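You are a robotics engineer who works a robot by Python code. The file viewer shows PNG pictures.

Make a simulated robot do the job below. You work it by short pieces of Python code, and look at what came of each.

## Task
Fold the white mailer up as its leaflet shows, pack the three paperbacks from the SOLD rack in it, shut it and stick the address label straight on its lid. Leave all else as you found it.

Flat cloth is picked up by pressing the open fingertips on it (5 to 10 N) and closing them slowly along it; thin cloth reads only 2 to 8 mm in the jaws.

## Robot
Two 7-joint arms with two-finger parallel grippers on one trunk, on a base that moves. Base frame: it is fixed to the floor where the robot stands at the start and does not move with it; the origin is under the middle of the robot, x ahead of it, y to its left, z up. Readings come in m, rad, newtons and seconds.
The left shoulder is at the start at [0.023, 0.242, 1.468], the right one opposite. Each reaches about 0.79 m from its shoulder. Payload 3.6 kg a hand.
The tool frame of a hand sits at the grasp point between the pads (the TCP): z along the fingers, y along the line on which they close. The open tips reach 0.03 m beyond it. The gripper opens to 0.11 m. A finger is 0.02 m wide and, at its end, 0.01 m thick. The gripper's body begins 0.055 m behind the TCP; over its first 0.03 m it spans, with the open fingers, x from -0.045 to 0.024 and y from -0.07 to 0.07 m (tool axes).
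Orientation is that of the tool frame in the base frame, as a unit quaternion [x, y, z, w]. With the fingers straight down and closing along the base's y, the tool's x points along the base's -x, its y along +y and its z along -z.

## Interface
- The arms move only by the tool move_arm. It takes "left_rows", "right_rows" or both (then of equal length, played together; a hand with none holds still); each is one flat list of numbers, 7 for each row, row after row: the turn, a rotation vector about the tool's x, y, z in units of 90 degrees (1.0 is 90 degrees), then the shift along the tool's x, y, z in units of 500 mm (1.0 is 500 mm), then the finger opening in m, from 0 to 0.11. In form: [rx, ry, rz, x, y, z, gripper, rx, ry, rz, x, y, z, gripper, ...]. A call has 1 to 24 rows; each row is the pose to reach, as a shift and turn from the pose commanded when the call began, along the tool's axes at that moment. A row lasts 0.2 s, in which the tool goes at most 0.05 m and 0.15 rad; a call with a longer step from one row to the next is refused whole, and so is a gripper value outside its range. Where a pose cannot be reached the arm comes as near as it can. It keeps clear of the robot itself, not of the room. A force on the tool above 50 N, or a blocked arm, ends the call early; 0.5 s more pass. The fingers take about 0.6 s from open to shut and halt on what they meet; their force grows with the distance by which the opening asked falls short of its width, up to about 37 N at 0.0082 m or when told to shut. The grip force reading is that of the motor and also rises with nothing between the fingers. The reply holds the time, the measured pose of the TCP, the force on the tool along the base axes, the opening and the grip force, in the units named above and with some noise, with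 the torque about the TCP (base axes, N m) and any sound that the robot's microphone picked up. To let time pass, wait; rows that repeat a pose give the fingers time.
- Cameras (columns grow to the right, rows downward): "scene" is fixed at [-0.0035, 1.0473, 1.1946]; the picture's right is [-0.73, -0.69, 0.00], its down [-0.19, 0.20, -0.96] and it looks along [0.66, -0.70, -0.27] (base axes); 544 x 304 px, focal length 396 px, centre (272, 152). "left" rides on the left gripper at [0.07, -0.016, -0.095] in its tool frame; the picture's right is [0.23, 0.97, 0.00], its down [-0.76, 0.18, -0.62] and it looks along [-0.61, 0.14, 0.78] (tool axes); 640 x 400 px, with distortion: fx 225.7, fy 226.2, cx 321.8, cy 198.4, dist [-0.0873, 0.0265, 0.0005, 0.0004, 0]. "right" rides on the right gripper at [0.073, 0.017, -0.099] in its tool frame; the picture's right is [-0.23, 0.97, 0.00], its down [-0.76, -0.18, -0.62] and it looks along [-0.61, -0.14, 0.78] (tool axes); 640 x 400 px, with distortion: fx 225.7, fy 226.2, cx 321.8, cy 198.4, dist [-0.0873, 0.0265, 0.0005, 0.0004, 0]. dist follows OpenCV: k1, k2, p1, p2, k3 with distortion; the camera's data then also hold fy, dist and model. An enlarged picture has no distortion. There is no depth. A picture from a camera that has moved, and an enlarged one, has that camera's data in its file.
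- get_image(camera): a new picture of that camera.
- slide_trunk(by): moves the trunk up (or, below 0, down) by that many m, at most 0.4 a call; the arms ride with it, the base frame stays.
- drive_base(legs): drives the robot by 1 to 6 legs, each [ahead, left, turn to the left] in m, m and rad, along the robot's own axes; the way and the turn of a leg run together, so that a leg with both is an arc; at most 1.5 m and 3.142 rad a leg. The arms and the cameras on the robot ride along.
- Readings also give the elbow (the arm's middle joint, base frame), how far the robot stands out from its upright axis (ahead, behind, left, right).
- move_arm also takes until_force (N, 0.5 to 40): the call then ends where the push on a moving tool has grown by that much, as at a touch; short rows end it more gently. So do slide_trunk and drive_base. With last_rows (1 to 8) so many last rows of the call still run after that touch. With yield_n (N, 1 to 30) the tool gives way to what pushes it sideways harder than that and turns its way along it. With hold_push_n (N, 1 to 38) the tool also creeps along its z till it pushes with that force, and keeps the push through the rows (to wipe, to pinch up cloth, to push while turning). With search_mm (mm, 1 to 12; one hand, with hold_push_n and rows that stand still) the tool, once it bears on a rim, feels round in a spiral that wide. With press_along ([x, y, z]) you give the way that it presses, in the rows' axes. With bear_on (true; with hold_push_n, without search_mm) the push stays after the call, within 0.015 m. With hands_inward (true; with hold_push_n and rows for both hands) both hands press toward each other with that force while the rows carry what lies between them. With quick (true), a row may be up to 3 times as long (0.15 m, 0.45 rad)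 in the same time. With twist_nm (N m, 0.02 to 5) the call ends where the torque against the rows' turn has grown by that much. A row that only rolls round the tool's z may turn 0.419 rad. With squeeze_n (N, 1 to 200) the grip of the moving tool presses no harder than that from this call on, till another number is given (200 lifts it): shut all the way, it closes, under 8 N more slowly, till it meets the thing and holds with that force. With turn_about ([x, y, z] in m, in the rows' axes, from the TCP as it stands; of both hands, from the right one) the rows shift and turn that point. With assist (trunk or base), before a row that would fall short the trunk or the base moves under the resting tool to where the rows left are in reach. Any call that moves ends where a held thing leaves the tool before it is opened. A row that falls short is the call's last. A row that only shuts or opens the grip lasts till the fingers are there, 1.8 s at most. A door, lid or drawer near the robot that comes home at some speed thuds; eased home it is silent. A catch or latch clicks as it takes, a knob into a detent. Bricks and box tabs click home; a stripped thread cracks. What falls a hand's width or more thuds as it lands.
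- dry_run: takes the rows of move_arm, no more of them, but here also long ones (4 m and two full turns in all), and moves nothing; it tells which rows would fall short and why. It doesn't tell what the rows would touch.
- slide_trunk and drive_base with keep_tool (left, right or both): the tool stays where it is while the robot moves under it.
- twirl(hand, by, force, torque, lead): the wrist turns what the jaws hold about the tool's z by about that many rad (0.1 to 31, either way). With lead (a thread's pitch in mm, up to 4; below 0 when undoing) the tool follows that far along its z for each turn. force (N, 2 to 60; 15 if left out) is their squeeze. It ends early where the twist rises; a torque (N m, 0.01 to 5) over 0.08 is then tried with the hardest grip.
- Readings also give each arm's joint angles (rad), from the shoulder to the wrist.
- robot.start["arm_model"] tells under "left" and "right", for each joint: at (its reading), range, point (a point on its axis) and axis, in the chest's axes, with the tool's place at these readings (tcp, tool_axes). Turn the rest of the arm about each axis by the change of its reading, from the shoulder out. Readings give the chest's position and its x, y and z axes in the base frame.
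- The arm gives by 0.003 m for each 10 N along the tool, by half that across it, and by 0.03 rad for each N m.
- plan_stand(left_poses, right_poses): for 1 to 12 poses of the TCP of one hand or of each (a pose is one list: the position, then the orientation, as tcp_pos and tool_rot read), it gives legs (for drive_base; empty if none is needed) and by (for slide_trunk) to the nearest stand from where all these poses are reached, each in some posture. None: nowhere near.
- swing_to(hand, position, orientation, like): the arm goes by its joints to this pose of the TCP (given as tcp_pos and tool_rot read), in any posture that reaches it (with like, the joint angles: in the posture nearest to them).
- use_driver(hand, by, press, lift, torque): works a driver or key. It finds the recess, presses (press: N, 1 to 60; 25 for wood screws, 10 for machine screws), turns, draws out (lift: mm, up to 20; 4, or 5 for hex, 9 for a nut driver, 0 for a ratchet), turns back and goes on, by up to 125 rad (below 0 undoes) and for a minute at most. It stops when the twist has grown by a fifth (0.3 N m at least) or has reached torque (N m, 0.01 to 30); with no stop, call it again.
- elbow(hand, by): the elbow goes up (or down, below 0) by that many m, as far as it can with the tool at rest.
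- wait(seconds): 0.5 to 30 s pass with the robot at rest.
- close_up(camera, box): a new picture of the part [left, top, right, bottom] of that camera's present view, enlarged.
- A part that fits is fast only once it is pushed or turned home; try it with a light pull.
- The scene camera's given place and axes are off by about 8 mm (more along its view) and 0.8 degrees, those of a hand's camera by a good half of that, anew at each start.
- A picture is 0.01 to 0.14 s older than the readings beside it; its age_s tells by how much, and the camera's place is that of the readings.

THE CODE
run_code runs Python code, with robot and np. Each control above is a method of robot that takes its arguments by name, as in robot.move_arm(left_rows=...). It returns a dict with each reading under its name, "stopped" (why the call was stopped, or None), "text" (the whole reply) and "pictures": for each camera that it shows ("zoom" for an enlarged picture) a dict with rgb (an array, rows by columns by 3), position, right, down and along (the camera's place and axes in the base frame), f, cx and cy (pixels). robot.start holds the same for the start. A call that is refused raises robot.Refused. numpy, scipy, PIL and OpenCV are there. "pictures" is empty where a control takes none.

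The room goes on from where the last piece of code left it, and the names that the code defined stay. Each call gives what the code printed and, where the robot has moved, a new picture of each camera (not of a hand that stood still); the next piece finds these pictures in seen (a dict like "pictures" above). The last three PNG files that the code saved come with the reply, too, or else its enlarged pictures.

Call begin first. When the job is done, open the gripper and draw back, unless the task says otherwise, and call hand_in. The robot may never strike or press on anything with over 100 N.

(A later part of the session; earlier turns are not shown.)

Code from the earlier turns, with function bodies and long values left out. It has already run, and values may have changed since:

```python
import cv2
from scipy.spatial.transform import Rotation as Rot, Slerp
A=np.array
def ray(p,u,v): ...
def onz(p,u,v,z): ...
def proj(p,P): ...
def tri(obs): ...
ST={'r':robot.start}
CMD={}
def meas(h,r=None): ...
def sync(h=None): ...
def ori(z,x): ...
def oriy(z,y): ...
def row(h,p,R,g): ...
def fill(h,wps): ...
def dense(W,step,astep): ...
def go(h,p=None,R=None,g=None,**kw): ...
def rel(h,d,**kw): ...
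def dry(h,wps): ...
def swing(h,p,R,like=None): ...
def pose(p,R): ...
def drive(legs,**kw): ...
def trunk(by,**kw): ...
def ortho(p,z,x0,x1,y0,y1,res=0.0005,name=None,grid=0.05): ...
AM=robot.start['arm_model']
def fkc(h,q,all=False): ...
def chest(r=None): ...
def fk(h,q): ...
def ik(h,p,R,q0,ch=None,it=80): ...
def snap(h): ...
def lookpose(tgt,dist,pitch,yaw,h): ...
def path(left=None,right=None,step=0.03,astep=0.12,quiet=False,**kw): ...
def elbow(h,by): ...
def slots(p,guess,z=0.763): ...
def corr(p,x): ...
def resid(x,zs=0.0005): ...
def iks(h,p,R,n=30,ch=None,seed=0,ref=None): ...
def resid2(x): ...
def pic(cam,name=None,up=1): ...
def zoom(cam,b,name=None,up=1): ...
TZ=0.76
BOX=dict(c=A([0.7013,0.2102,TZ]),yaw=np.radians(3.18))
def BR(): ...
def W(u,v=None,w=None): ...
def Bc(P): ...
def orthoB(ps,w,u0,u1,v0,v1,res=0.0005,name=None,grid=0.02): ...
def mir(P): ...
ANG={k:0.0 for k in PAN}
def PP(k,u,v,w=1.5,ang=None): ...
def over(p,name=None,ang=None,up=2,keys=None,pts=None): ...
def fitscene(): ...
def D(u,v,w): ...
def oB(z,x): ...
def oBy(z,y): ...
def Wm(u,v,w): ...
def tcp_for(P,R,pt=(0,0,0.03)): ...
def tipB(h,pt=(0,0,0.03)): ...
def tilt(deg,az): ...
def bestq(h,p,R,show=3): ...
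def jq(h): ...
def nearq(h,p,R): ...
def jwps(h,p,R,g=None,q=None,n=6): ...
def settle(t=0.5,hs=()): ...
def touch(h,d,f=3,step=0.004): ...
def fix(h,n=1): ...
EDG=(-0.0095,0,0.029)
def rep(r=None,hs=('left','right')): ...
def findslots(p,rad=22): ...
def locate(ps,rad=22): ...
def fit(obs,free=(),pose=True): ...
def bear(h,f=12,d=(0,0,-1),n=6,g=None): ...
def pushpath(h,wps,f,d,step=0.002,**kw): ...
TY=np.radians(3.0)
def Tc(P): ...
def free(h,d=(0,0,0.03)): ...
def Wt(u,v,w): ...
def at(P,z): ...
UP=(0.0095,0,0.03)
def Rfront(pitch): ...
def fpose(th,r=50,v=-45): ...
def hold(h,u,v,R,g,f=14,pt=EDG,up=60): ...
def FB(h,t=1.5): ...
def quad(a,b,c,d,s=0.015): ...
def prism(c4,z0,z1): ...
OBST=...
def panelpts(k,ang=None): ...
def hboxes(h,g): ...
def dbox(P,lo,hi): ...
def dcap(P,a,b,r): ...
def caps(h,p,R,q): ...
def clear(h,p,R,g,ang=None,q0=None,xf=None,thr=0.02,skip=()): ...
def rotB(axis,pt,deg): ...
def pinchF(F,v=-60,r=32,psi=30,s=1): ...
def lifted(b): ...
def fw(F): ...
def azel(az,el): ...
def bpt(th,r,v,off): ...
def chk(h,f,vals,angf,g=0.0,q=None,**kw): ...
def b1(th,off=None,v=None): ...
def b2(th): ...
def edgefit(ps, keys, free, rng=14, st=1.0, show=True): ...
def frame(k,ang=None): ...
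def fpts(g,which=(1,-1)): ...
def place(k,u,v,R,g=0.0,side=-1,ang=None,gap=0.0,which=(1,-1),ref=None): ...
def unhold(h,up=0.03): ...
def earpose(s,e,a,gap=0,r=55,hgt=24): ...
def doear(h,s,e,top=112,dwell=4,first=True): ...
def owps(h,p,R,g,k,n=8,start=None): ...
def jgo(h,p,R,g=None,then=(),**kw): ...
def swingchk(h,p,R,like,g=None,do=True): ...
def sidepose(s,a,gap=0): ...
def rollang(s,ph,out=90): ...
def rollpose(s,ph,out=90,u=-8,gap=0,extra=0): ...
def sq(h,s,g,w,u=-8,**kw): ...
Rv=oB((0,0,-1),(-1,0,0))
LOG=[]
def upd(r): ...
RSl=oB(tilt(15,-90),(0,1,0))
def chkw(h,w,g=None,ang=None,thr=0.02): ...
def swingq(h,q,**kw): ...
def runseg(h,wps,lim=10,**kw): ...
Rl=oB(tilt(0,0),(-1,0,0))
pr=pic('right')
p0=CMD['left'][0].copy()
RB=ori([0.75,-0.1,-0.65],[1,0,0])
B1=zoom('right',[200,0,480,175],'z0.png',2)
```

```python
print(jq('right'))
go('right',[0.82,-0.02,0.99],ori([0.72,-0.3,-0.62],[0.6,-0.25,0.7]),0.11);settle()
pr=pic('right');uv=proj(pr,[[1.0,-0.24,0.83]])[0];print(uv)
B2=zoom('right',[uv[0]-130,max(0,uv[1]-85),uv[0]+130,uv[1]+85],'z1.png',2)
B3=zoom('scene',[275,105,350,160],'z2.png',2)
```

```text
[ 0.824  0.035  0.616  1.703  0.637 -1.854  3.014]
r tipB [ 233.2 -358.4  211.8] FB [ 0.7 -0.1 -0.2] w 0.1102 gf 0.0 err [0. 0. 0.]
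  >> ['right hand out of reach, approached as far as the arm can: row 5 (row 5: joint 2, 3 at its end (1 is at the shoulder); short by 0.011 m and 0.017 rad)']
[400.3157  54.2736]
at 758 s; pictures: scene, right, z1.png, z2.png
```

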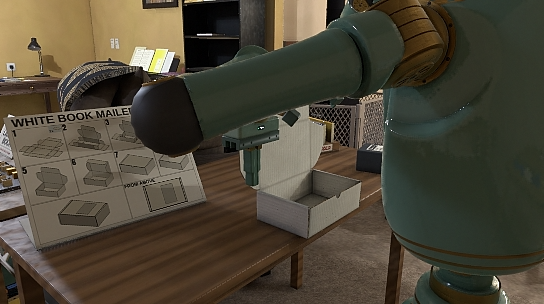

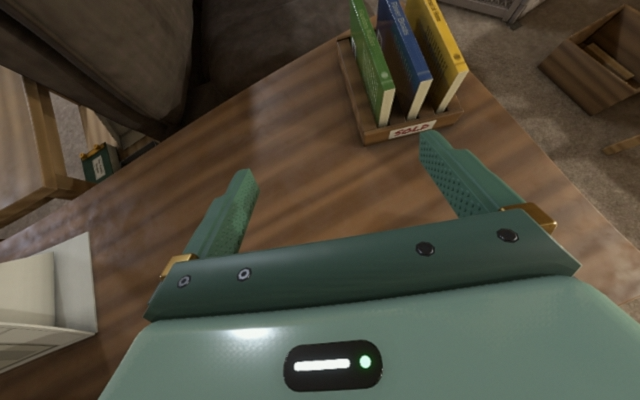

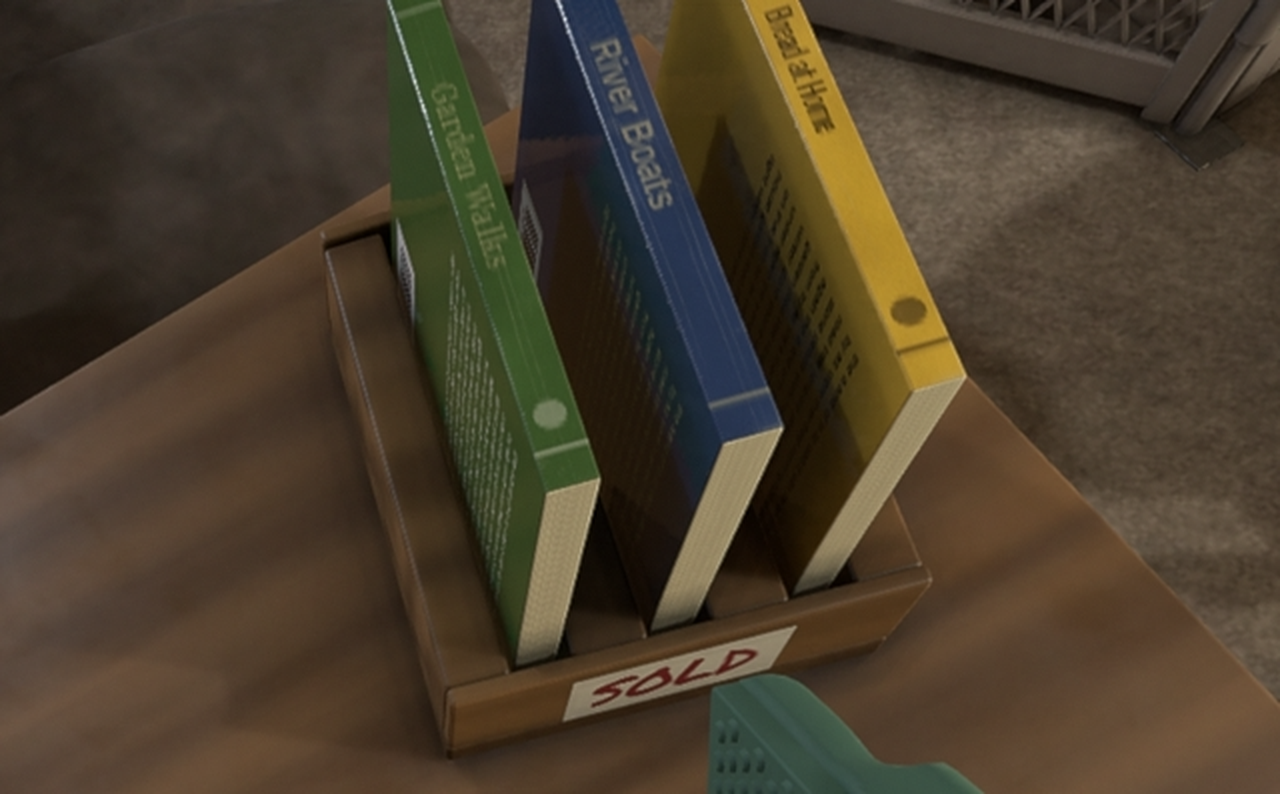

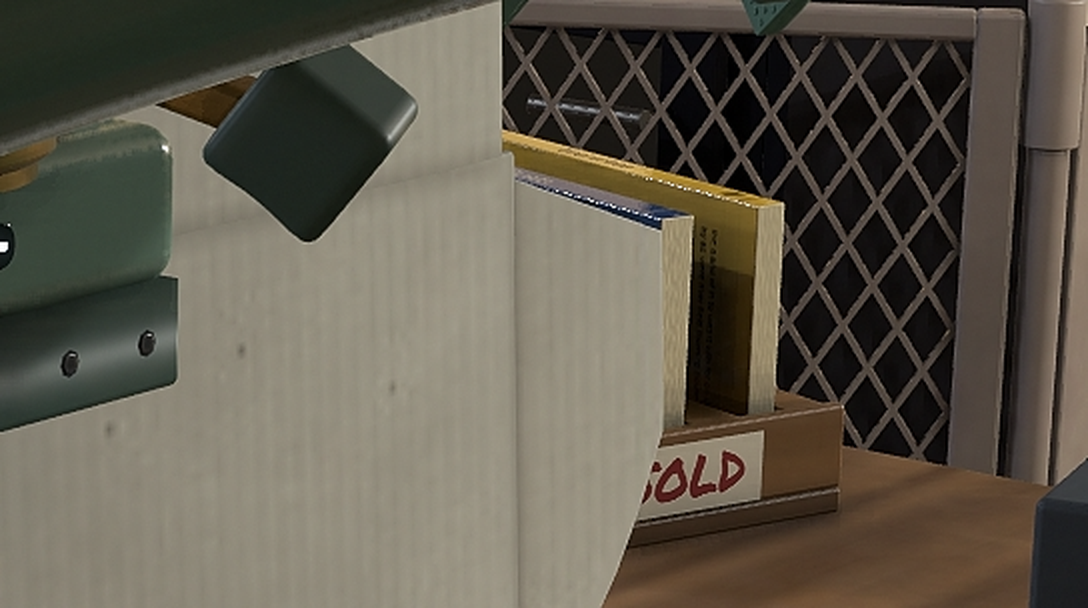

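```python
def o2(p,u,v): return (p,(u+.5)/2-.5,(v+.5)/2-.5)
N={'gL':[o2(B1,506,523),o2(B2,546,492)],'gR':[o2(B1,553,526),o2(B2,599,478)],
'bL':[o2(B1,659,534),o2(B2,723,443),o2(B3,662,221)],'bR':[o2(B1,710,537),o2(B2,783,427),o2(B3,694,215)],
'yL':[o2(B1,820,545),o2(B2,914,390),o2(B3,758,207)],'yR':[o2(B1,865,548),o2(B2,966,376),o2(B3,784,202)],
'rackR':[o2(B1,869,686),o2(B2,931,578),o2(B3,843,406)],'rackL':[o2(B1,455,655),o2(B2,447,689)]}
X={}
for k,o in N.items(): X[k],e=tri(o);print(k,X[k],e)
zt=np.mean([X[k][2] for k in ['bL','bR','yL','yR']])
BK={}
for k,n,f in [('g',(529.5,524.5),(582,34)),('b',(684.5,535.5),(721,41)),('y',(842.5,546.5),(862,47))]:
    a=onz(*o2(B1,*n),zt);b=onz(*o2(B1,*f),zt);BK[k]=(a,b);print(k,a,b,np.linalg.norm(b-a),np.degrees(np.arctan2(*(b-a)[1::-1])))
print(onz(*o2(B1,506,523),zt)-onz(*o2(B1,553,526),zt),onz(*o2(B1,659,534),zt)-onz(*o2(B1,710,537),zt),onz(*o2(B1,820,545),zt)-onz(*o2(B1,865,548),zt))
print(tri([o2(B3,839,492),o2(B2,886,637)]))
```

```text
gL [ 0.9254 -0.1627  0.8822] [0.0001, 0.0001]
gR [ 0.9225 -0.1754  0.8816] [0.0, 0.0]
bL [ 0.9177 -0.206   0.8767] [0.0012, 0.0014, 0.0007]
bR [ 0.9138 -0.2196  0.8774] [0.0011, 0.0012, 0.0006]
yL [ 0.9065 -0.2493  0.8772] [0.001, 0.0015, 0.0007]
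yR [ 0.9033 -0.2609  0.8778] [0.0007, 0.0012, 0.0006]
rackR [ 0.8891 -0.283   0.8002] [0.003, 0.002, 0.0011]
rackL [ 0.9247 -0.1381  0.8084] [0.0005, 0.0005]
g [ 0.9268 -0.1692  0.8773] [ 1.0925 -0.2105  0.8773] 0.17081553776536937 -13.985099977981001
b [ 0.916  -0.2117  0.8773] [ 1.0816 -0.2529  0.8773] 0.17062731709084725 -13.986659739022462
y [ 0.9053 -0.2544  0.8773] [ 1.0711 -0.2955  0.8773] 0.17079497261166937 -13.932977223833552
[0.0032 0.013  0.    ] [0.0033 0.0139 0.    ] [0.003  0.0121 0.    ]
(array([ 0.8874, -0.284 ,  0.7668]), [0.0007, 0.0007])
at 758 s; pictures: none, as the robot has not moved
```

```python
OBST['rack']=np.vstack([prism([(0.925,-0.138),(1.108,-0.183),(1.072,-0.33),(0.888,-0.284)],0.76,0.805)])
def bookpts(k):
    a,b=BK[k];return quad(a,b,at(b,0.77),at(a,0.77),0.01)
for k in BK: OBST['book'+k]=bookpts(k)
go('right',[0.72,-0.2,1.05],quiet=True)
go('left',tcp_for(Wm(-8,118.5,110),Rv),Rv,0.035,quiet=True);settle()
over(pic('left'),'z0.png')
pP=tcp_for(Wm(-8,118.5,38),Rv)
go('left',pP,step=0.02);go('left',g=0.0,squeeze_n=15,quiet=True);settle(1.0,['left'])
rel0=Bc(meas('left')[0]);print(rel0)
cn=A([0.71,0.17,TZ]);dR=Rot.from_euler('z',TY-BOX['yaw']);pn=cn+dR.apply(pP-BOX['c'])
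print(dry('left',[(pn,dR*Rv)]))
go('left',pn+[0,0,0.0005],dR*Rv,step=0.012);BOX['c']=cn;BOX['yaw']=TY
go('left',g=0.035,quiet=True);settle(0.5);free('left',(0,0,0.07))
drive([[0.055,-0.25,0]],keep_tool='left')
over(pic('left'),'z1.png')
```

```text
l tipB [ -8.6 118.3  38.6] FB [ 0.3 -0.4 -0.5] w 0.0353 gf 0.0 err [-0.7 -0.3  0.6]
l tipB [ -8.6 118.2  38.9] FB [-0.4  0.1  1.3] w 0.009 gf 24.0 err [-0.6 -0.3  0.9]
[-0.0086  0.1183  0.0689]
every row is in reach
l tipB [105.9  -2.3  39.9] FB [-0.1 -0.1  0. ] w 0.009 gf 23.8 err [-0.9 -1.2  1.4]
l tipB [ -8.8 118.2 109.6] FB [-0.3  0.4 -0.3] w 0.0351 gf 0.1 err [0. 0. 0.]
r tipB [  52.5 -629.8  270.7] FB [-0.4  0.7 -0.6] w 0.1102 gf 0.0 err [0. 0. 0.]
[0.2503, 0.038, 0.004] [0.567, 0.318, 0.54, 0.557] [0.3052, 0.0354, 1.1924]
at 777 s; pictures: scene, right, left, z0.png, z1.png
```

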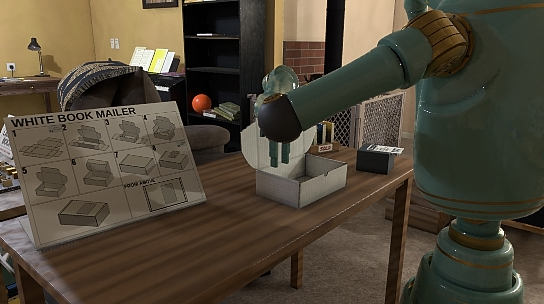

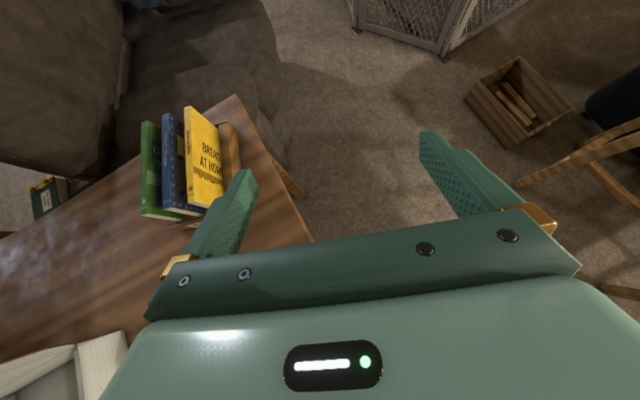

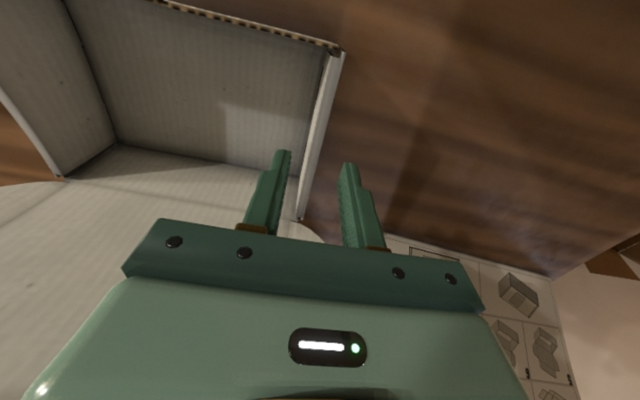

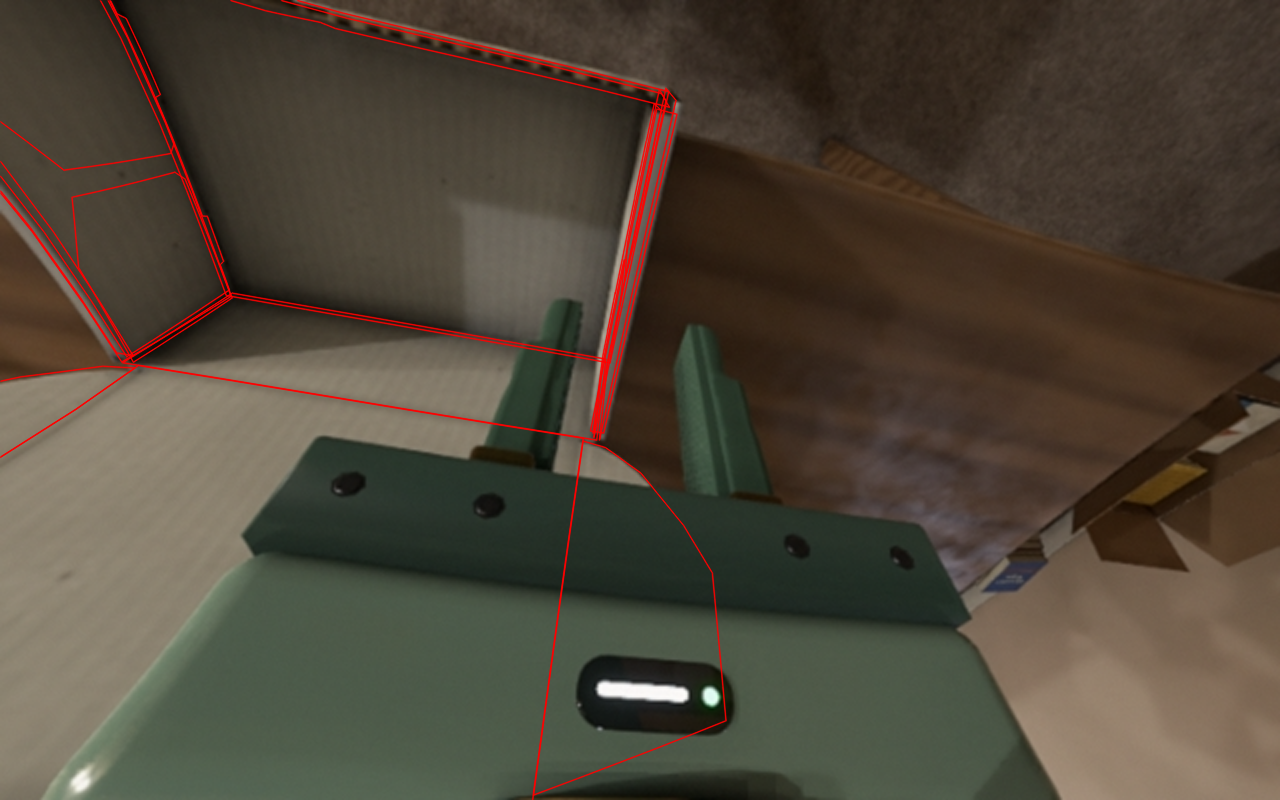

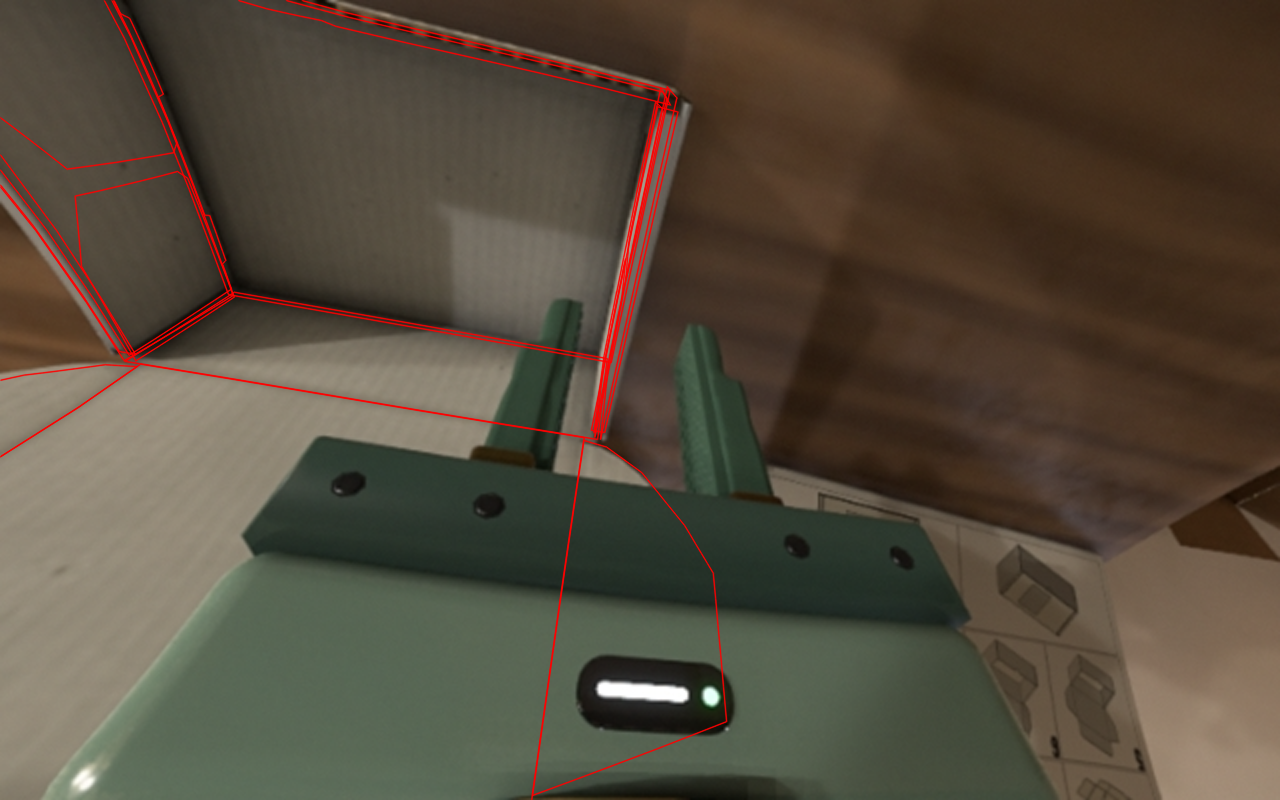

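```python
BW=110.;BT={'g':13.4,'b':14.3,'y':12.5};ZT=0.8785
def toolin(e,d,psi):
    ps=np.radians(psi);return ori(e*np.sin(ps)+d*np.cos(ps),e*np.cos(ps)-d*np.sin(ps))
DEP=0.030;EOF=0.008;PSI=35
def grasp(k):
    a,b=BK[k];e=(b-a)/np.linalg.norm(b-a);d=A([0,0,-1.]);R=toolin(e,d,PSI)
    return tcp_for(at((a+b)/2,ZT)+d*DEP+e*EOF,R),R
def placep(k,al,u0,w0,v=0):
    t=np.radians(al);d=A([np.cos(t),0,-np.sin(t)]);n=A([np.sin(t),0,np.cos(t)])
    sp=A([u0,v,w0])+n*BT[k]/2-d*BW;R=toolin(D(0,1,0),D(*d),PSI)
    return tcp_for(Wm(*sp)+D(*d)*DEP+D(0,EOF,0),R),R
def ramp(be,pi,de,psi,g,u0,fl):
    t=np.radians(pi);d=A([np.cos(t),0,-np.sin(t)]);n=A([np.sin(t),0,np.cos(t)]);b=np.radians(be)
    S=A([u0-BW*np.cos(b),0,fl+BW*np.sin(b)]);R=toolin(D(0,1,0),D(*d),psi)
    return tcp_for(Wm(*(S+d*de+n*g*500+A([0,8*psi/35,0]))),R),R,g
def ramps(al,u0,fl): return [ramp(al-0.5,al+2,28,32,0.028,u0,fl),ramp(al-2,al+10,20,20,0.05,u0,fl),ramp(al*0.75,56,14,5,0.07,u0,fl),ramp(al*0.5,67,10,0,0.085,u0,fl),ramp(10,75,8,0,0.095,u0,fl),ramp(6,78,5,0,0.095,u0,fl)]
for k in 'gby':
    p,R=grasp(k);q=bestq('right',p,R,1);print(k,clear('right',p,R,0.026,q0=q,thr=0.012))
p,R=grasp('g');q=bestq('right',p,R,0)
for al,u0,w0 in [(70,20,110),(55,50,40),(45,66,8),(38,68,3),(35,68,3)]:
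    q,o=clear('right',*placep('g',al,u0,w0),0.0134,q0=q,thr=0.012);print(al,q.round(2),o)
for x in ramps(38,68,3):
    q,o=clear('right',*x,q0=q,thr=0.012);print(q.round(2),o)
RW=oB(tilt(40,-90),(0,1,0));pW=tcp_for(Wm(-5,119.5,77),RW,UP);print(clear('left',pW,RW,0.07,q0=nearq('left',pW,RW)))
```

```text
1.0 [ 1.33  0.16 -1.12  0.53  0.95 -1.1  -2.12] [ 0.62 -0.23  1.08]
g (array([ 1.3279,  0.156 , -1.1191,  0.5344,  0.95  , -1.0956, -2.1166]), [])
   0.84 [ 1.21  0.26 -0.87  0.72  0.83 -1.2  -2.17] [ 0.6  -0.27  1.06]
b (array([ 1.2134,  0.2644, -0.8686,  0.7208,  0.8263, -1.1984, -2.1671]), [])
   0.78 [ 1.17  0.38 -0.85  0.82  0.88 -1.21 -2.2 ] [ 0.59 -0.3   1.05]
y (array([ 1.1708,  0.3757, -0.8472,  0.8234,  0.876 , -1.2112, -2.2049]), [])
70 [ 1.36  0.19 -1.43  1.79  1.32 -1.26 -2.93] ['lim[ 1.36  0.19 -1.43  1.79  1.32 -1.26 -2.93]']
55 [ 1.15  0.2  -1.53  1.76  0.76 -1.1  -2.95] ['lim[ 1.15  0.2  -1.53  1.76  0.76 -1.1  -2.95]']
45 [ 1.01  0.2  -1.56  1.69  0.39 -0.99 -2.95] ['body~F:2', 'lim[ 1.01  0.2  -1.56  1.69  0.39 -0.99 -2.95]']
38 [ 0.93  0.2  -1.57  1.68  0.14 -0.96 -2.91] ['body~F:-15', 'bump~F:10', 'lim[ 0.93  0.2  -1.57  1.68  0.14 -0.96 -2.91]']
35 [ 0.89  0.2  -1.58  1.67  0.04 -0.96 -2.89] ['body~F:-16', 'bump~F:2', 'bump~tR:9', 'bump~iR:9', 'lim[ 0.89  0.2  -1.58  1.67  0.04 -0.96 -2.89]']
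[ 0.93  0.18 -1.55  1.69  0.24 -1.07 -2.92] ['body~F:-9', 'lim[ 0.93  0.18 -1.55  1.69  0.24 -1.07 -2.92]']
[ 0.94  0.06 -1.46  1.66  0.55 -1.46 -2.87] ['body~F:11', 'lim[ 0.94  0.06 -1.46  1.66  0.55 -1.46 -2.87]']
[ 0.93 -0.13 -1.38  1.49  0.78 -1.86 -2.78] []
[ 0.95 -0.22 -1.29  1.29  0.96 -1.94 -2.83] []
[ 0.96 -0.26 -1.24  1.14  1.06 -1.89 -2.94] ['lim[ 0.96 -0.26 -1.24  1.14  1.06 -1.89 -2.94]']
[ 0.98 -0.28 -1.24  1.08  1.1  -1.87 -2.97] ['lim[ 0.98 -0.28 -1.24  1.08  1.1  -1.87 -2.97]']
(array([ 0.6288,  1.0292, -0.7075,  1.733 ,  2.1138, -1.3981, -0.7812]), ['f+~sL:2', 'f-~sL:2', 'f+~tL:2', 'f-~tL:2'])
at 777 s; pictures: none, as the robot has not moved
```

```python
PSI=15;EOF=0.004
def toolin(e,d,psi):
    ps=np.radians(psi);return ori(e*np.sin(ps)+d*np.cos(ps),-(e*np.cos(ps)-d*np.sin(ps)))
def ramps(al,u0,fl): return [ramp(al-0.5,al+2,27,12,0.028,u0,fl),ramp(al-2,al+9,20,5,0.05,u0,fl),ramp(al*0.72,57,14,0,0.07,u0,fl),ramp(al*0.47,67,10,0,0.085,u0,fl),ramp(10,75,8,0,0.095,u0,fl),ramp(6,78,5,0,0.095,u0,fl)]
class stand:
    def __init__(s,x,y): s.d=A([x,y,0])-A([*ST['r']['robot x, y, heading'][:2],0])
    def __enter__(s): s.o=ST['r'];ST['r']=dict(s.o);ST['r']['chest position']=A(s.o['chest position'])+s.d
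    def __exit__(s,*a): ST['r']=s.o
with stand(0.32,-0.03):
    for k in 'gby':
        p,R=grasp(k);q=bestq('right',p,R,1);print(k,clear('right',p,R,0.026,q0=q,thr=0.012))
with stand(0.24,0.2):
    for al,u0,w0 in [(70,20,110),(55,50,40),(45,66,8),(41,68,3),(38,68,3)]:
        q,o=clear('right',*placep('g',al,u0,w0),0.0134,q0=q,thr=0.012);print(al,q.round(2),o)
    for x in ramps(41,68,3):
        q,o=clear('right',*x,q0=q,thr=0.012);print(q.round(2),o)
    print(clear('left',pW,RW,0.07,q0=nearq('left',pW,RW)))
print(jq('right'),meas('right')[0])
```

```text
0.85 [ 1.38  0.13 -1.21  0.66  1.39 -1.55  1.22] [ 0.69 -0.29  1.1 ]
g (array([ 1.3764,  0.1314, -1.2052,  0.6629,  1.3927, -1.5495,  1.2177]), [])
   0.72 [ 1.21  0.21 -0.81  0.85  1.16 -1.75  1.2 ] [ 0.67 -0.32  1.06]
b (array([ 1.2065,  0.2053, -0.8105,  0.8538,  1.1581, -1.7451,  1.1983]), [])
   0.65 [ 1.17  0.33 -0.83  0.98  1.24 -1.76  1.2 ] [ 0.66 -0.36  1.05]
y (array([ 1.1719,  0.3342, -0.829 ,  0.9756,  1.2351, -1.7638,  1.1953]), [])
70 [ 1.1   0.4  -1.04  2.04  1.58 -2.06  0.35] []
55 [ 0.79  0.43 -1.08  2.07  0.9  -1.73  0.07] []
45 [ 0.68  0.46 -1.16  2.02  0.48 -1.46 -0.  ] ['body~F:9']
41 [ 0.64  0.47 -1.2   2.    0.33 -1.38  0.01] ['body~F:1', 'cam~F:11', 'cam~sR:9', 'cam~tR:11']
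38 [ 0.61  0.48 -1.22  2.    0.22 -1.34  0.03] ['body~F:-1', 'cam~F:9', 'cam~eFR:10', 'cam~sR:7', 'cam~tR:10', 'cam~iR:11']
[ 0.64  0.42 -1.16  2.01  0.4  -1.51  0.02] ['body~F:7']
[ 0.65  0.3  -1.08  1.97  0.61 -1.83  0.07] []
[ 0.65  0.21 -1.02  1.9   0.75 -2.04  0.11] []
[ 0.66  0.16 -0.94  1.79  0.93 -2.12  0.08] []
[ 0.69  0.11 -0.9   1.66  1.05 -2.15  0.05] []
[ 0.69  0.1  -0.88  1.61  1.09 -2.16  0.04] []
(array([ 0.7492,  0.6698, -0.8485,  1.8067,  1.7514, -1.4059, -0.3662]), ['f+~sL:2', 'f-~sL:2', 'f+~tL:2', 'f-~tL:2'])
[ 2.405 -0.075  2.354  2.03  -0.527 -0.92   1.213] [ 0.7734 -0.4487  1.0497]
at 777 s; pictures: none, as the robot has not moved
```

```python
def ramps(al,u0,fl): return [ramp(al-0.5,al+2,27,12,0.028,u0,fl),ramp(al-5,al+5,20,5,0.05,u0,fl),ramp(32,56,15,0,0.07,u0,fl),ramp(21,65,11,0,0.085,u0,fl),ramp(10,75,8,0,0.095,u0,fl),ramp(6,78,5,0,0.095,u0,fl)]
go('left',CMD['left'][0]+D(-0.06,0.08,0.07),quiet=True)
p,R=grasp('g');pa=A([0.76,-0.28,1.06])
q1=ik('right',pa,R,[1.2,0.6,-0.9,1.7,1.3,-1.7,1.2])[0];q0=jq('right');print(q0,q1)
print(A([np.r_[fk('right',q0+(q1-q0)*t)[0],fk('right',q0+(q1-q0)*t)[2][3]] for t in np.linspace(0,1,7)]).round(2))
swingchk('right',pa,R,q1)
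```

```text
[ 2.405 -0.075  2.354  2.03  -0.527 -0.92   1.213] [ 1.3608  0.974  -0.9348  1.9035  2.0882 -2.2998  1.86  ]
[[ 0.77 -0.45  1.05  0.58 -0.2   1.37]
 [ 0.63 -0.67  1.17  0.6  -0.26  1.34]
 [ 0.49 -0.71  1.39  0.6  -0.32  1.3 ]
 [ 0.5  -0.57  1.57  0.59 -0.36  1.26]
 [ 0.66 -0.38  1.57  0.58 -0.39  1.22]
 [ 0.8  -0.27  1.35  0.55 -0.42  1.18]
 [ 0.76 -0.28  1.06  0.51 -0.45  1.14]]
swing range [ 0.47 -0.72  1.05] [ 0.81 -0.26  1.6 ] []
r tipB [  32.8 -454.2  270.6] FB [0.4 0.3 0.3] w 0.1102 gf 0.0 err [-1.1  0.1 -0.4]
[1.384, 0.984, -0.97, 1.904, 2.077, -2.267, 1.84]
at 785 s; pictures: scene, right, left
```

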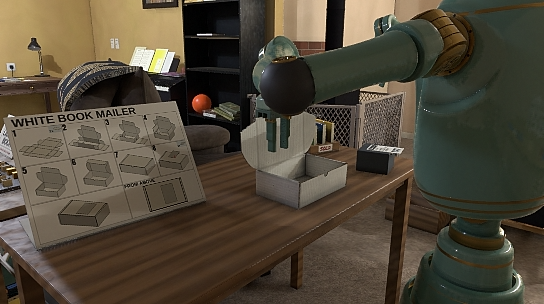

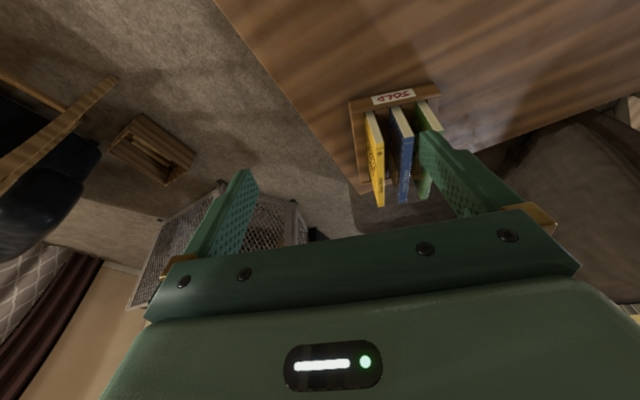

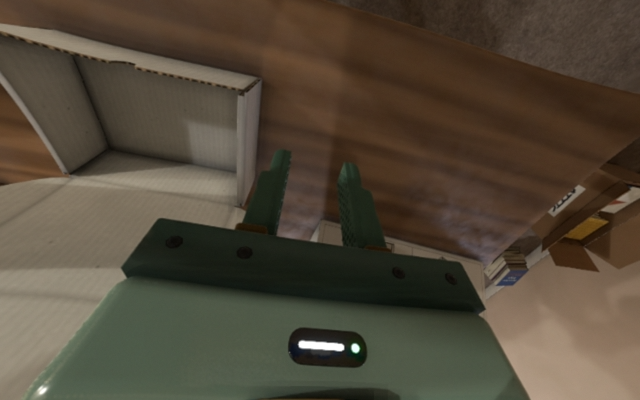

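```python
def driveto(x,y,**kw):
    X,Y,H=ST['r']['robot x, y, heading'];d=Rot.from_euler('z',-H).apply([x-X,y-Y,0])
    r=upd(robot.drive_base(legs=[[float(d[0]),float(d[1]),float(-H)]],**kw));sync();print('stand',r['robot x, y, heading'],r['stopped']);return r
def above(k):
    p,R=grasp(k);w=[(p+[0,0,0.07],R,0.026),(p,R)]
    jgo('right',p+[0,0,0.12],R,0.026,then=w,quiet=True);go('right',p+[0,0,0.045],quiet=True);settle(0.6,['right'])
    a,b=BK[k];pr=zoom('right',[220,20,440,200]);over(pr,'z0.png',keys=[],pts=A([at(a,ZT),at(b,ZT),at((a+b)/2,ZT)]))
driveto(0.32,-0.03,keep_tool='left')
above('g')
```

```text
stand [0.3228, -0.0324, -0.002] None
r tipB [ 284. -377.  133.] FB [-0.7 -0.6  0. ] w 0.0258 gf 0.1 err [-0.3 -0.8 -0.5]
at 791 s; pictures: scene, right, z0.png
```

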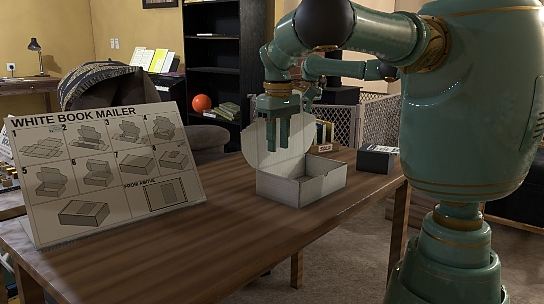

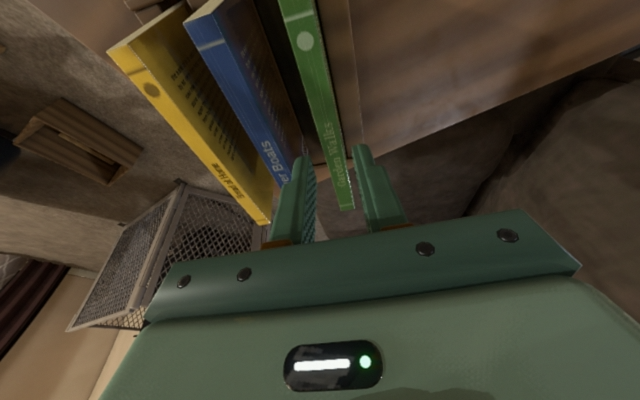

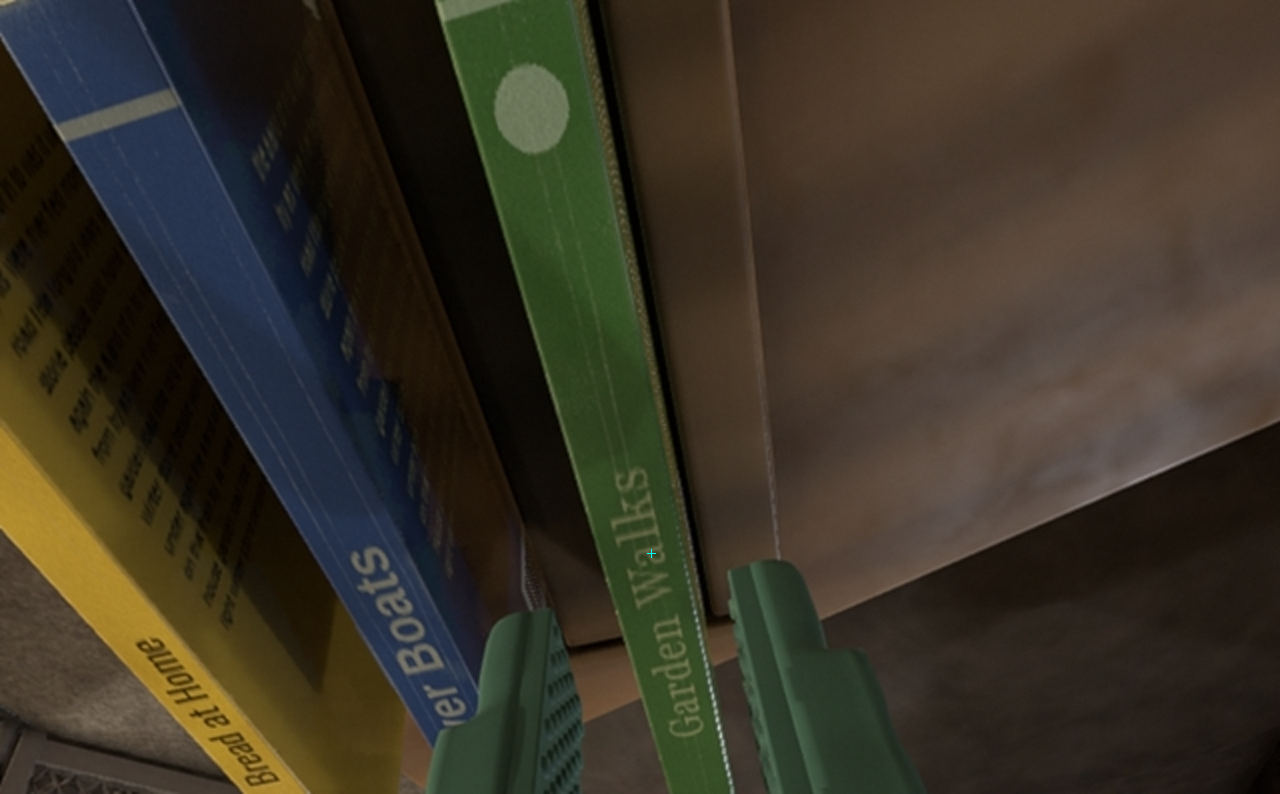

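```python
def pick(k,dy=-0.001):
    p,R=grasp(k);p=p+A([0.24*dy,dy,0])
    r=go('right',p,R,step=0.008,until_force=4)
    assert not r['bad']
    go('right',g=0.0,squeeze_n=22,quiet=True);settle(1.0,['right'])
    OBST.pop('book'+k)
    r=rel('right',[0,0,0.02],step=0.005);assert not r['bad'];print(FB('right',1))
    r=rel('right',[0,0,0.10],step=0.015);print(FB('right',1.5))
pick('g')
pr=zoom('scene',[270,70,370,170],'z0.png',2)
```

```text
r tipB [ 285.4 -376.3   88. ] FB [-0.1 -0.3  0.3] w 0.0258 gf 0.0 err [ 1.3  0.9 -0.5]
r tipB [ 284.5 -376.9   89.4] FB [-1.3 -1.   0.7] w 0.0138 gf 21.4 err [0.5 0.4 0.9]
r tipB [ 284.4 -376.9  110.2] FB [ 0.6  0.3 -0.8] w 0.0138 gf 21.2 err [0.4 0.4 1.7]
[-0.49  0.13 -2.2 ]
r tipB [ 284.2 -376.8  208.6] FB [ 0.2 -0.2 -1.4] w 0.0138 gf 21.2 err [0.2 0.4 0.1]
[ 0.16 -0.81 -2.  ]
at 800 s; pictures: scene, right, z0.png
```

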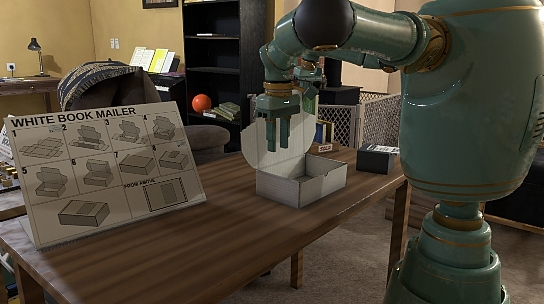

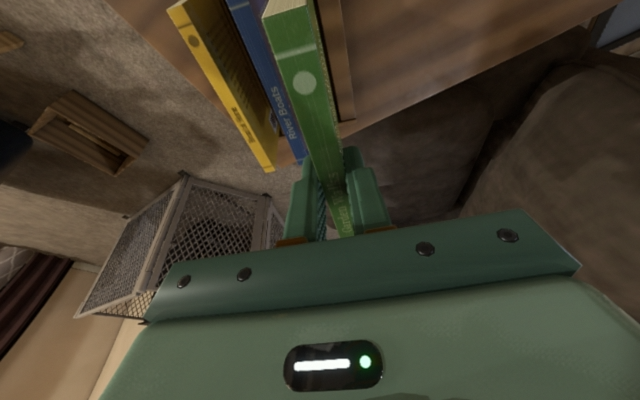

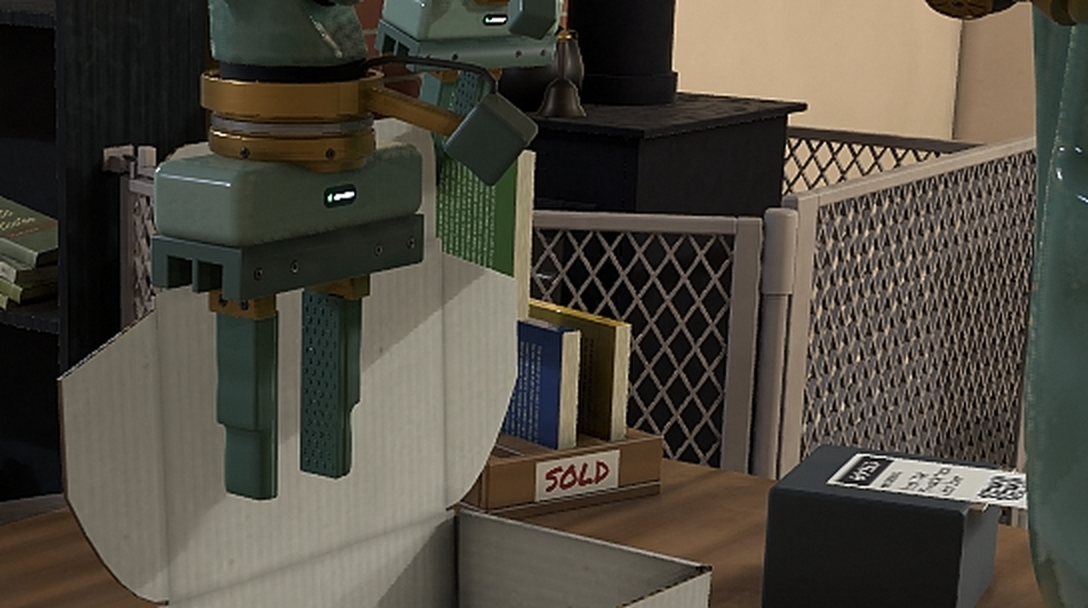

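```python
print(PSI,DEP,EOF,BW,UP,EDG,BOX,ANG,OBST.keys())
for c in ['scene','right','left']:
    p=pic(c);cv2.imwrite(c+'.png',cv2.cvtColor(p['rgb'],cv2.COLOR_RGB2BGR))
```

```text
15 0.03 0.004 110.0 (0.0095, 0, 0.03) (-0.0095, 0, 0.029) {'c': array([0.71, 0.17, 0.76]), 'yaw': np.float64(0.05235987755982989)} {'base': 0.0, 'F': 90, 'B': 88.5, 'lid': -3.5, 'tuck': 0.0, 'eFL': 90, 'eBL': 90, 'dL': 0.0, 'sL': 90, 'tL': 90, 'iL': 90, 'eFR': 90, 'eBR': 90, 'dR': 0.0, 'sR': 90, 'tR': 90, 'iR': 90} dict_keys(['leaflet', 'printer', 'rack', 'bookb', 'booky'])
at 800 s; pictures: scene.png, right.png, left.png
```

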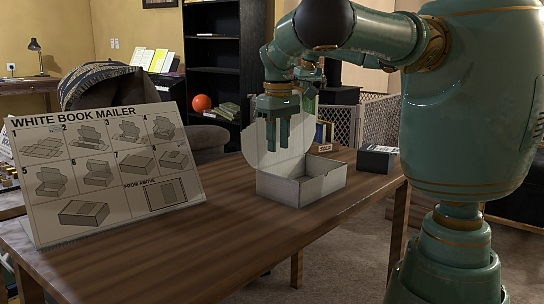

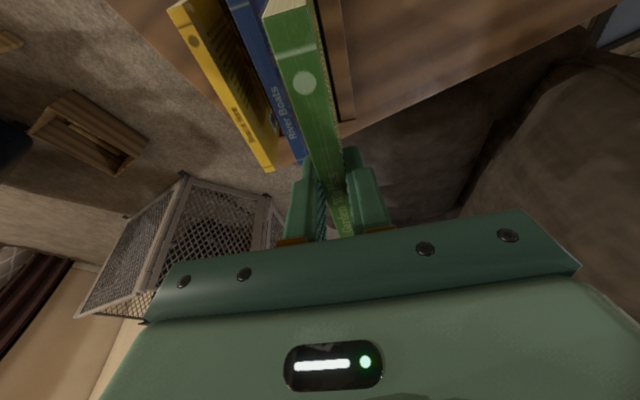

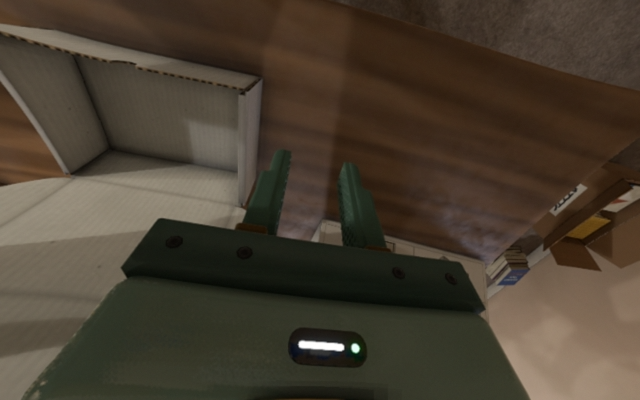

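```python
p0,R0,_=CMD['right']
Rh=toolin(D(0,1,0),A([0,0,-1.]),PSI)
pm=A([0.70,-0.16,1.06])
w1=[(p0+[-0.08,0,0.03],R0,0.0)]
print(dry('right',w1+owps('right',pm,Rh,0.0,0,start=(p0+[-0.08,0,0.03],R0))))
q=jq('right')
for p,R,g in w1+owps('right',pm,Rh,0.0,0,start=(p0+[-0.08,0,0.03],R0)):
    q,o=clear('right',p,R,0.014,q0=q);print(q.round(2),o)
with stand(0.24,0.20):
    q,o=clear('right',pm,Rh,0.014,q0=q);print('stand',q.round(2),o)
    for a in [(90,0,190),(70,20,110),(55,50,40),(47,67,8)]:
        p,R=placep('g',*a);q,o=clear('right',p,R,0.014,q0=q);print(a,p.round(3),q.round(2),o)
    for p,R,g in ramps(47,68,3):
        q,o=clear('right',p,R,g,q0=q);print(p.round(3),q.round(2),o)
```

```text
every row is in reach
[ 1.39  0.37 -0.98  1.42  1.78 -2.32  1.89] []
[ 1.37  0.42 -0.98  1.54  1.91 -2.38  1.78] []
[ 1.36  0.47 -0.97  1.65  2.03 -2.42  1.66] []
[ 1.34  0.51 -0.95  1.76  2.14 -2.45  1.53] []
[ 1.32  0.54 -0.93  1.86  2.23 -2.48  1.4 ] []
[ 1.29  0.56 -0.9   1.95  2.32 -2.5   1.26] []
[ 1.26  0.58 -0.86  2.05  2.41 -2.52  1.12] []
[ 1.22  0.59 -0.81  2.13  2.49 -2.54  0.99] []
[ 1.18  0.59 -0.76  2.22  2.57 -2.56  0.85] []
stand [ 1.    0.95 -0.39  1.76  2.76 -2.82  0.23] ['lim[ 1.    0.95 -0.39  1.76  2.76 -2.82  0.23]']
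(90, 0, 190) [0.717 0.167 1.059] [ 1.26  0.2  -0.79  1.69  2.35 -2.66  0.71] []
(70, 20, 110) [0.699 0.166 0.975] [ 0.68 -0.03 -0.54  2.03  1.59 -2.79  0.34] ['lim[ 0.68 -0.03 -0.54  2.03  1.59 -2.79  0.34]']
(55, 50, 40) [0.703 0.166 0.893] [ 0.44  0.14 -0.67  2.06  0.75 -1.88 -0.33] []
(47, 67, 8) [0.708 0.166 0.852] [ 0.38  0.23 -0.77  1.99  0.46 -1.5  -0.42] ['body~F:12']
[0.711 0.167 0.854] [ 0.39  0.18 -0.76  1.97  0.48 -1.61 -0.39] ['body~F:18']
[0.71  0.169 0.86 ] [ 0.4   0.08 -0.75  1.94  0.46 -1.83 -0.31] []
[0.705 0.17  0.853] [ 0.4   0.   -0.74  1.89  0.45 -1.98 -0.27] []
[0.706 0.17  0.838] [ 0.42 -0.07 -0.65  1.8   0.58 -2.1  -0.29] []
[0.71  0.17  0.816] [ 0.46 -0.15 -0.55  1.64  0.69 -2.19 -0.31] ['body~F:19']
[0.71  0.17  0.809] [ 0.47 -0.17 -0.52  1.59  0.71 -2.22 -0.31] ['body~F:16']
at 800 s; pictures: scene
```

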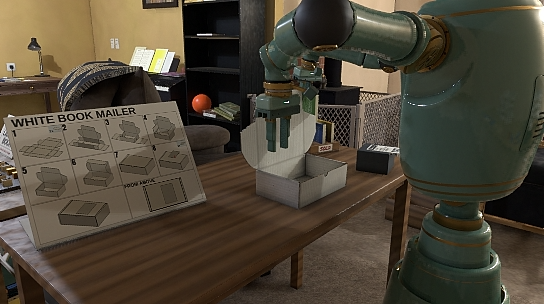

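```python
print(AM['right']['range'])
def stage():
    p0,R0,_=CMD['right']
    t=np.radians(62);Rh=toolin(D(0,1,0),D(np.cos(t),0,-np.sin(t)),PSI)
    pm=A([0.72,-0.14,1.04])
    r=go('right',p0+[-0.08,0,0.03],quiet=True);assert not r['bad']
    jgo('right',pm,Rh,0.0);print(jq('right').round(2),FB('right',0.6))
stage()
r=driveto(0.24,0.20,keep_tool='left');rep();print(jq('left').round(2),jq('right').round(2))
```

```text
[[-1.15192, 2.96706], [-0.40143, 2.56563], [-2.56563, 2.56563], [0.03491, 2.51327], [-2.86234, 2.86234], [-2.86234, 2.86234], [-3.00197, 3.00197]]
r tipB [   8.  -300.3  254.9] FB [-0.3  0.  -1.5] w 0.0138 gf 21.0 err [0.6 2.1 0.5]
[ 1.07  0.59 -0.84  2.46  1.83 -2.35  0.59] [ 0.13 -1.31 -1.9 ]
stand [0.2403, 0.2018, -0.0] None
l tipB [-67.1 199.3 180.1] FB [-0.4 -1.   0.4] w 0.0351 gf 0.0 err [0. 0. 0.]
r tipB [-62.5 -62.9 253.8] FB [ 0.3 -0.  -2.6] w 0.0138 gf 21.2 err [0. 0. 0.]
[ 1.24  0.74 -1.14  2.18  2.2  -2.33  2.24] [ 1.06  0.59 -0.84  2.46  1.83 -2.35  0.59]
at 811 s; pictures: scene, right
```

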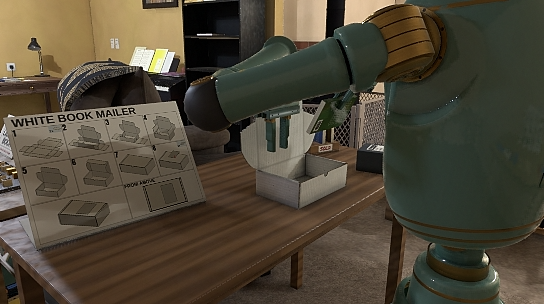

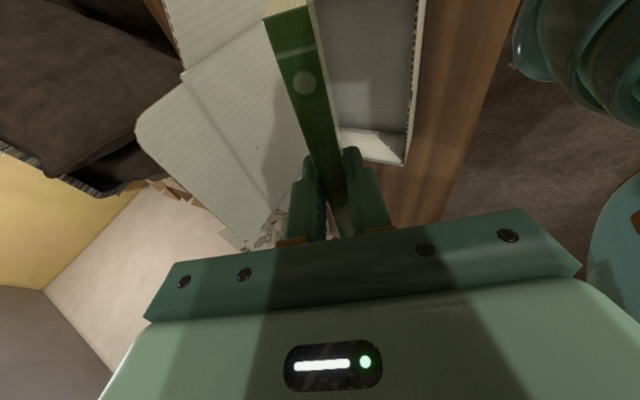

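```python
RW=oB(tilt(40,-90),(0,1,0)); pW=tcp_for(Wm(-5,119.5,77),RW,UP)
print(UP, RW.apply(UP)-RW.apply(EDG))
q=jq('left')
for p,R,g in owps('left',pW+[0,0,0.04],RW,0.07,0)+[(pW,RW,0.07)]:
    q,o=clear('left',p,R,g,q0=q);print(q.round(2),o)
print('k=1')
q=jq('left')
for p,R,g in owps('left',pW+[0,0,0.04],RW,0.07,1)+[(pW,RW,0.07)]:
    q,o=clear('left',p,R,g,q0=q);print(q.round(2),o)
p=pic('left');over(p,'z0.png');p=pic('right');over(p,'z1.png');p=zoom('scene',[220,90,400,220]);over(p,'z2.png')
```

```text
(0.0095, 0, 0.03) [-0.0007  0.0139 -0.013 ]
[ 1.12  0.72 -1.01  2.15  2.14 -2.31  1.96] []
[ 1.    0.68 -0.88  2.12  2.07 -2.29  1.67] []
[ 0.88  0.63 -0.76  2.09  2.01 -2.27  1.39] []
[ 0.78  0.57 -0.65  2.06  1.96 -2.25  1.09] []
[ 0.7   0.5  -0.55  2.02  1.91 -2.23  0.79] []
[ 0.63  0.43 -0.45  1.97  1.86 -2.21  0.49] []
[ 0.57  0.35 -0.37  1.92  1.82 -2.18  0.19] []
[ 0.53  0.27 -0.29  1.87  1.79 -2.16 -0.12] []
[ 0.45  0.21 -0.24  1.8   1.68 -2.11 -0.27] ['f+~sL:2', 'f-~sL:2', 'f+~tL:2', 'f-~tL:2']
k=1
[ 1.23  0.77 -1.15  2.15  2.09 -2.14  2.66] []
[ 1.6   0.84 -1.61  2.12  1.95 -1.59  2.97] ['NOIK 0.004', 'lim[ 1.6   0.84 -1.61  2.12  1.95 -1.59  2.97]']
[ 2.35  0.47 -2.54  2.1   2.16 -0.56  2.97] ['NOIK 0.041', 'lim[ 2.35  0.47 -2.54  2.1   2.16 -0.56  2.97]']
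[ 2.43  0.33 -2.54  2.1   2.65 -0.3   2.97] ['NOIK 0.134', 'lim[ 2.43  0.33 -2.54  2.1   2.65 -0.3   2.97]']
[ 2.4   0.33 -2.54  2.1   2.83 -0.19  2.97] ['NOIK 0.211', 'lim[ 2.4   0.33 -2.54  2.1   2.83 -0.19  2.97]']
[ 2.34  0.35 -2.54  2.07  2.83 -0.11  2.97] ['NOIK 0.340', 'lim[ 2.34  0.35 -2.54  2.07  2.83 -0.11  2.97]']
[ 2.27  0.37 -2.54  2.    2.83 -0.12  2.97] ['NOIK 0.490', 'lim[ 2.27  0.37 -2.54  2.    2.83 -0.12  2.97]']
[ 1.48  0.84 -1.71  1.87  1.97 -0.83 -0.47] []
[ 1.39  0.81 -1.72  1.8   1.93 -0.77 -0.55] ['f+~sL:2', 'f-~sL:2', 'f+~tL:2', 'f-~tL:2']
at 811 s; pictures: z0.png, z1.png, z2.png
```

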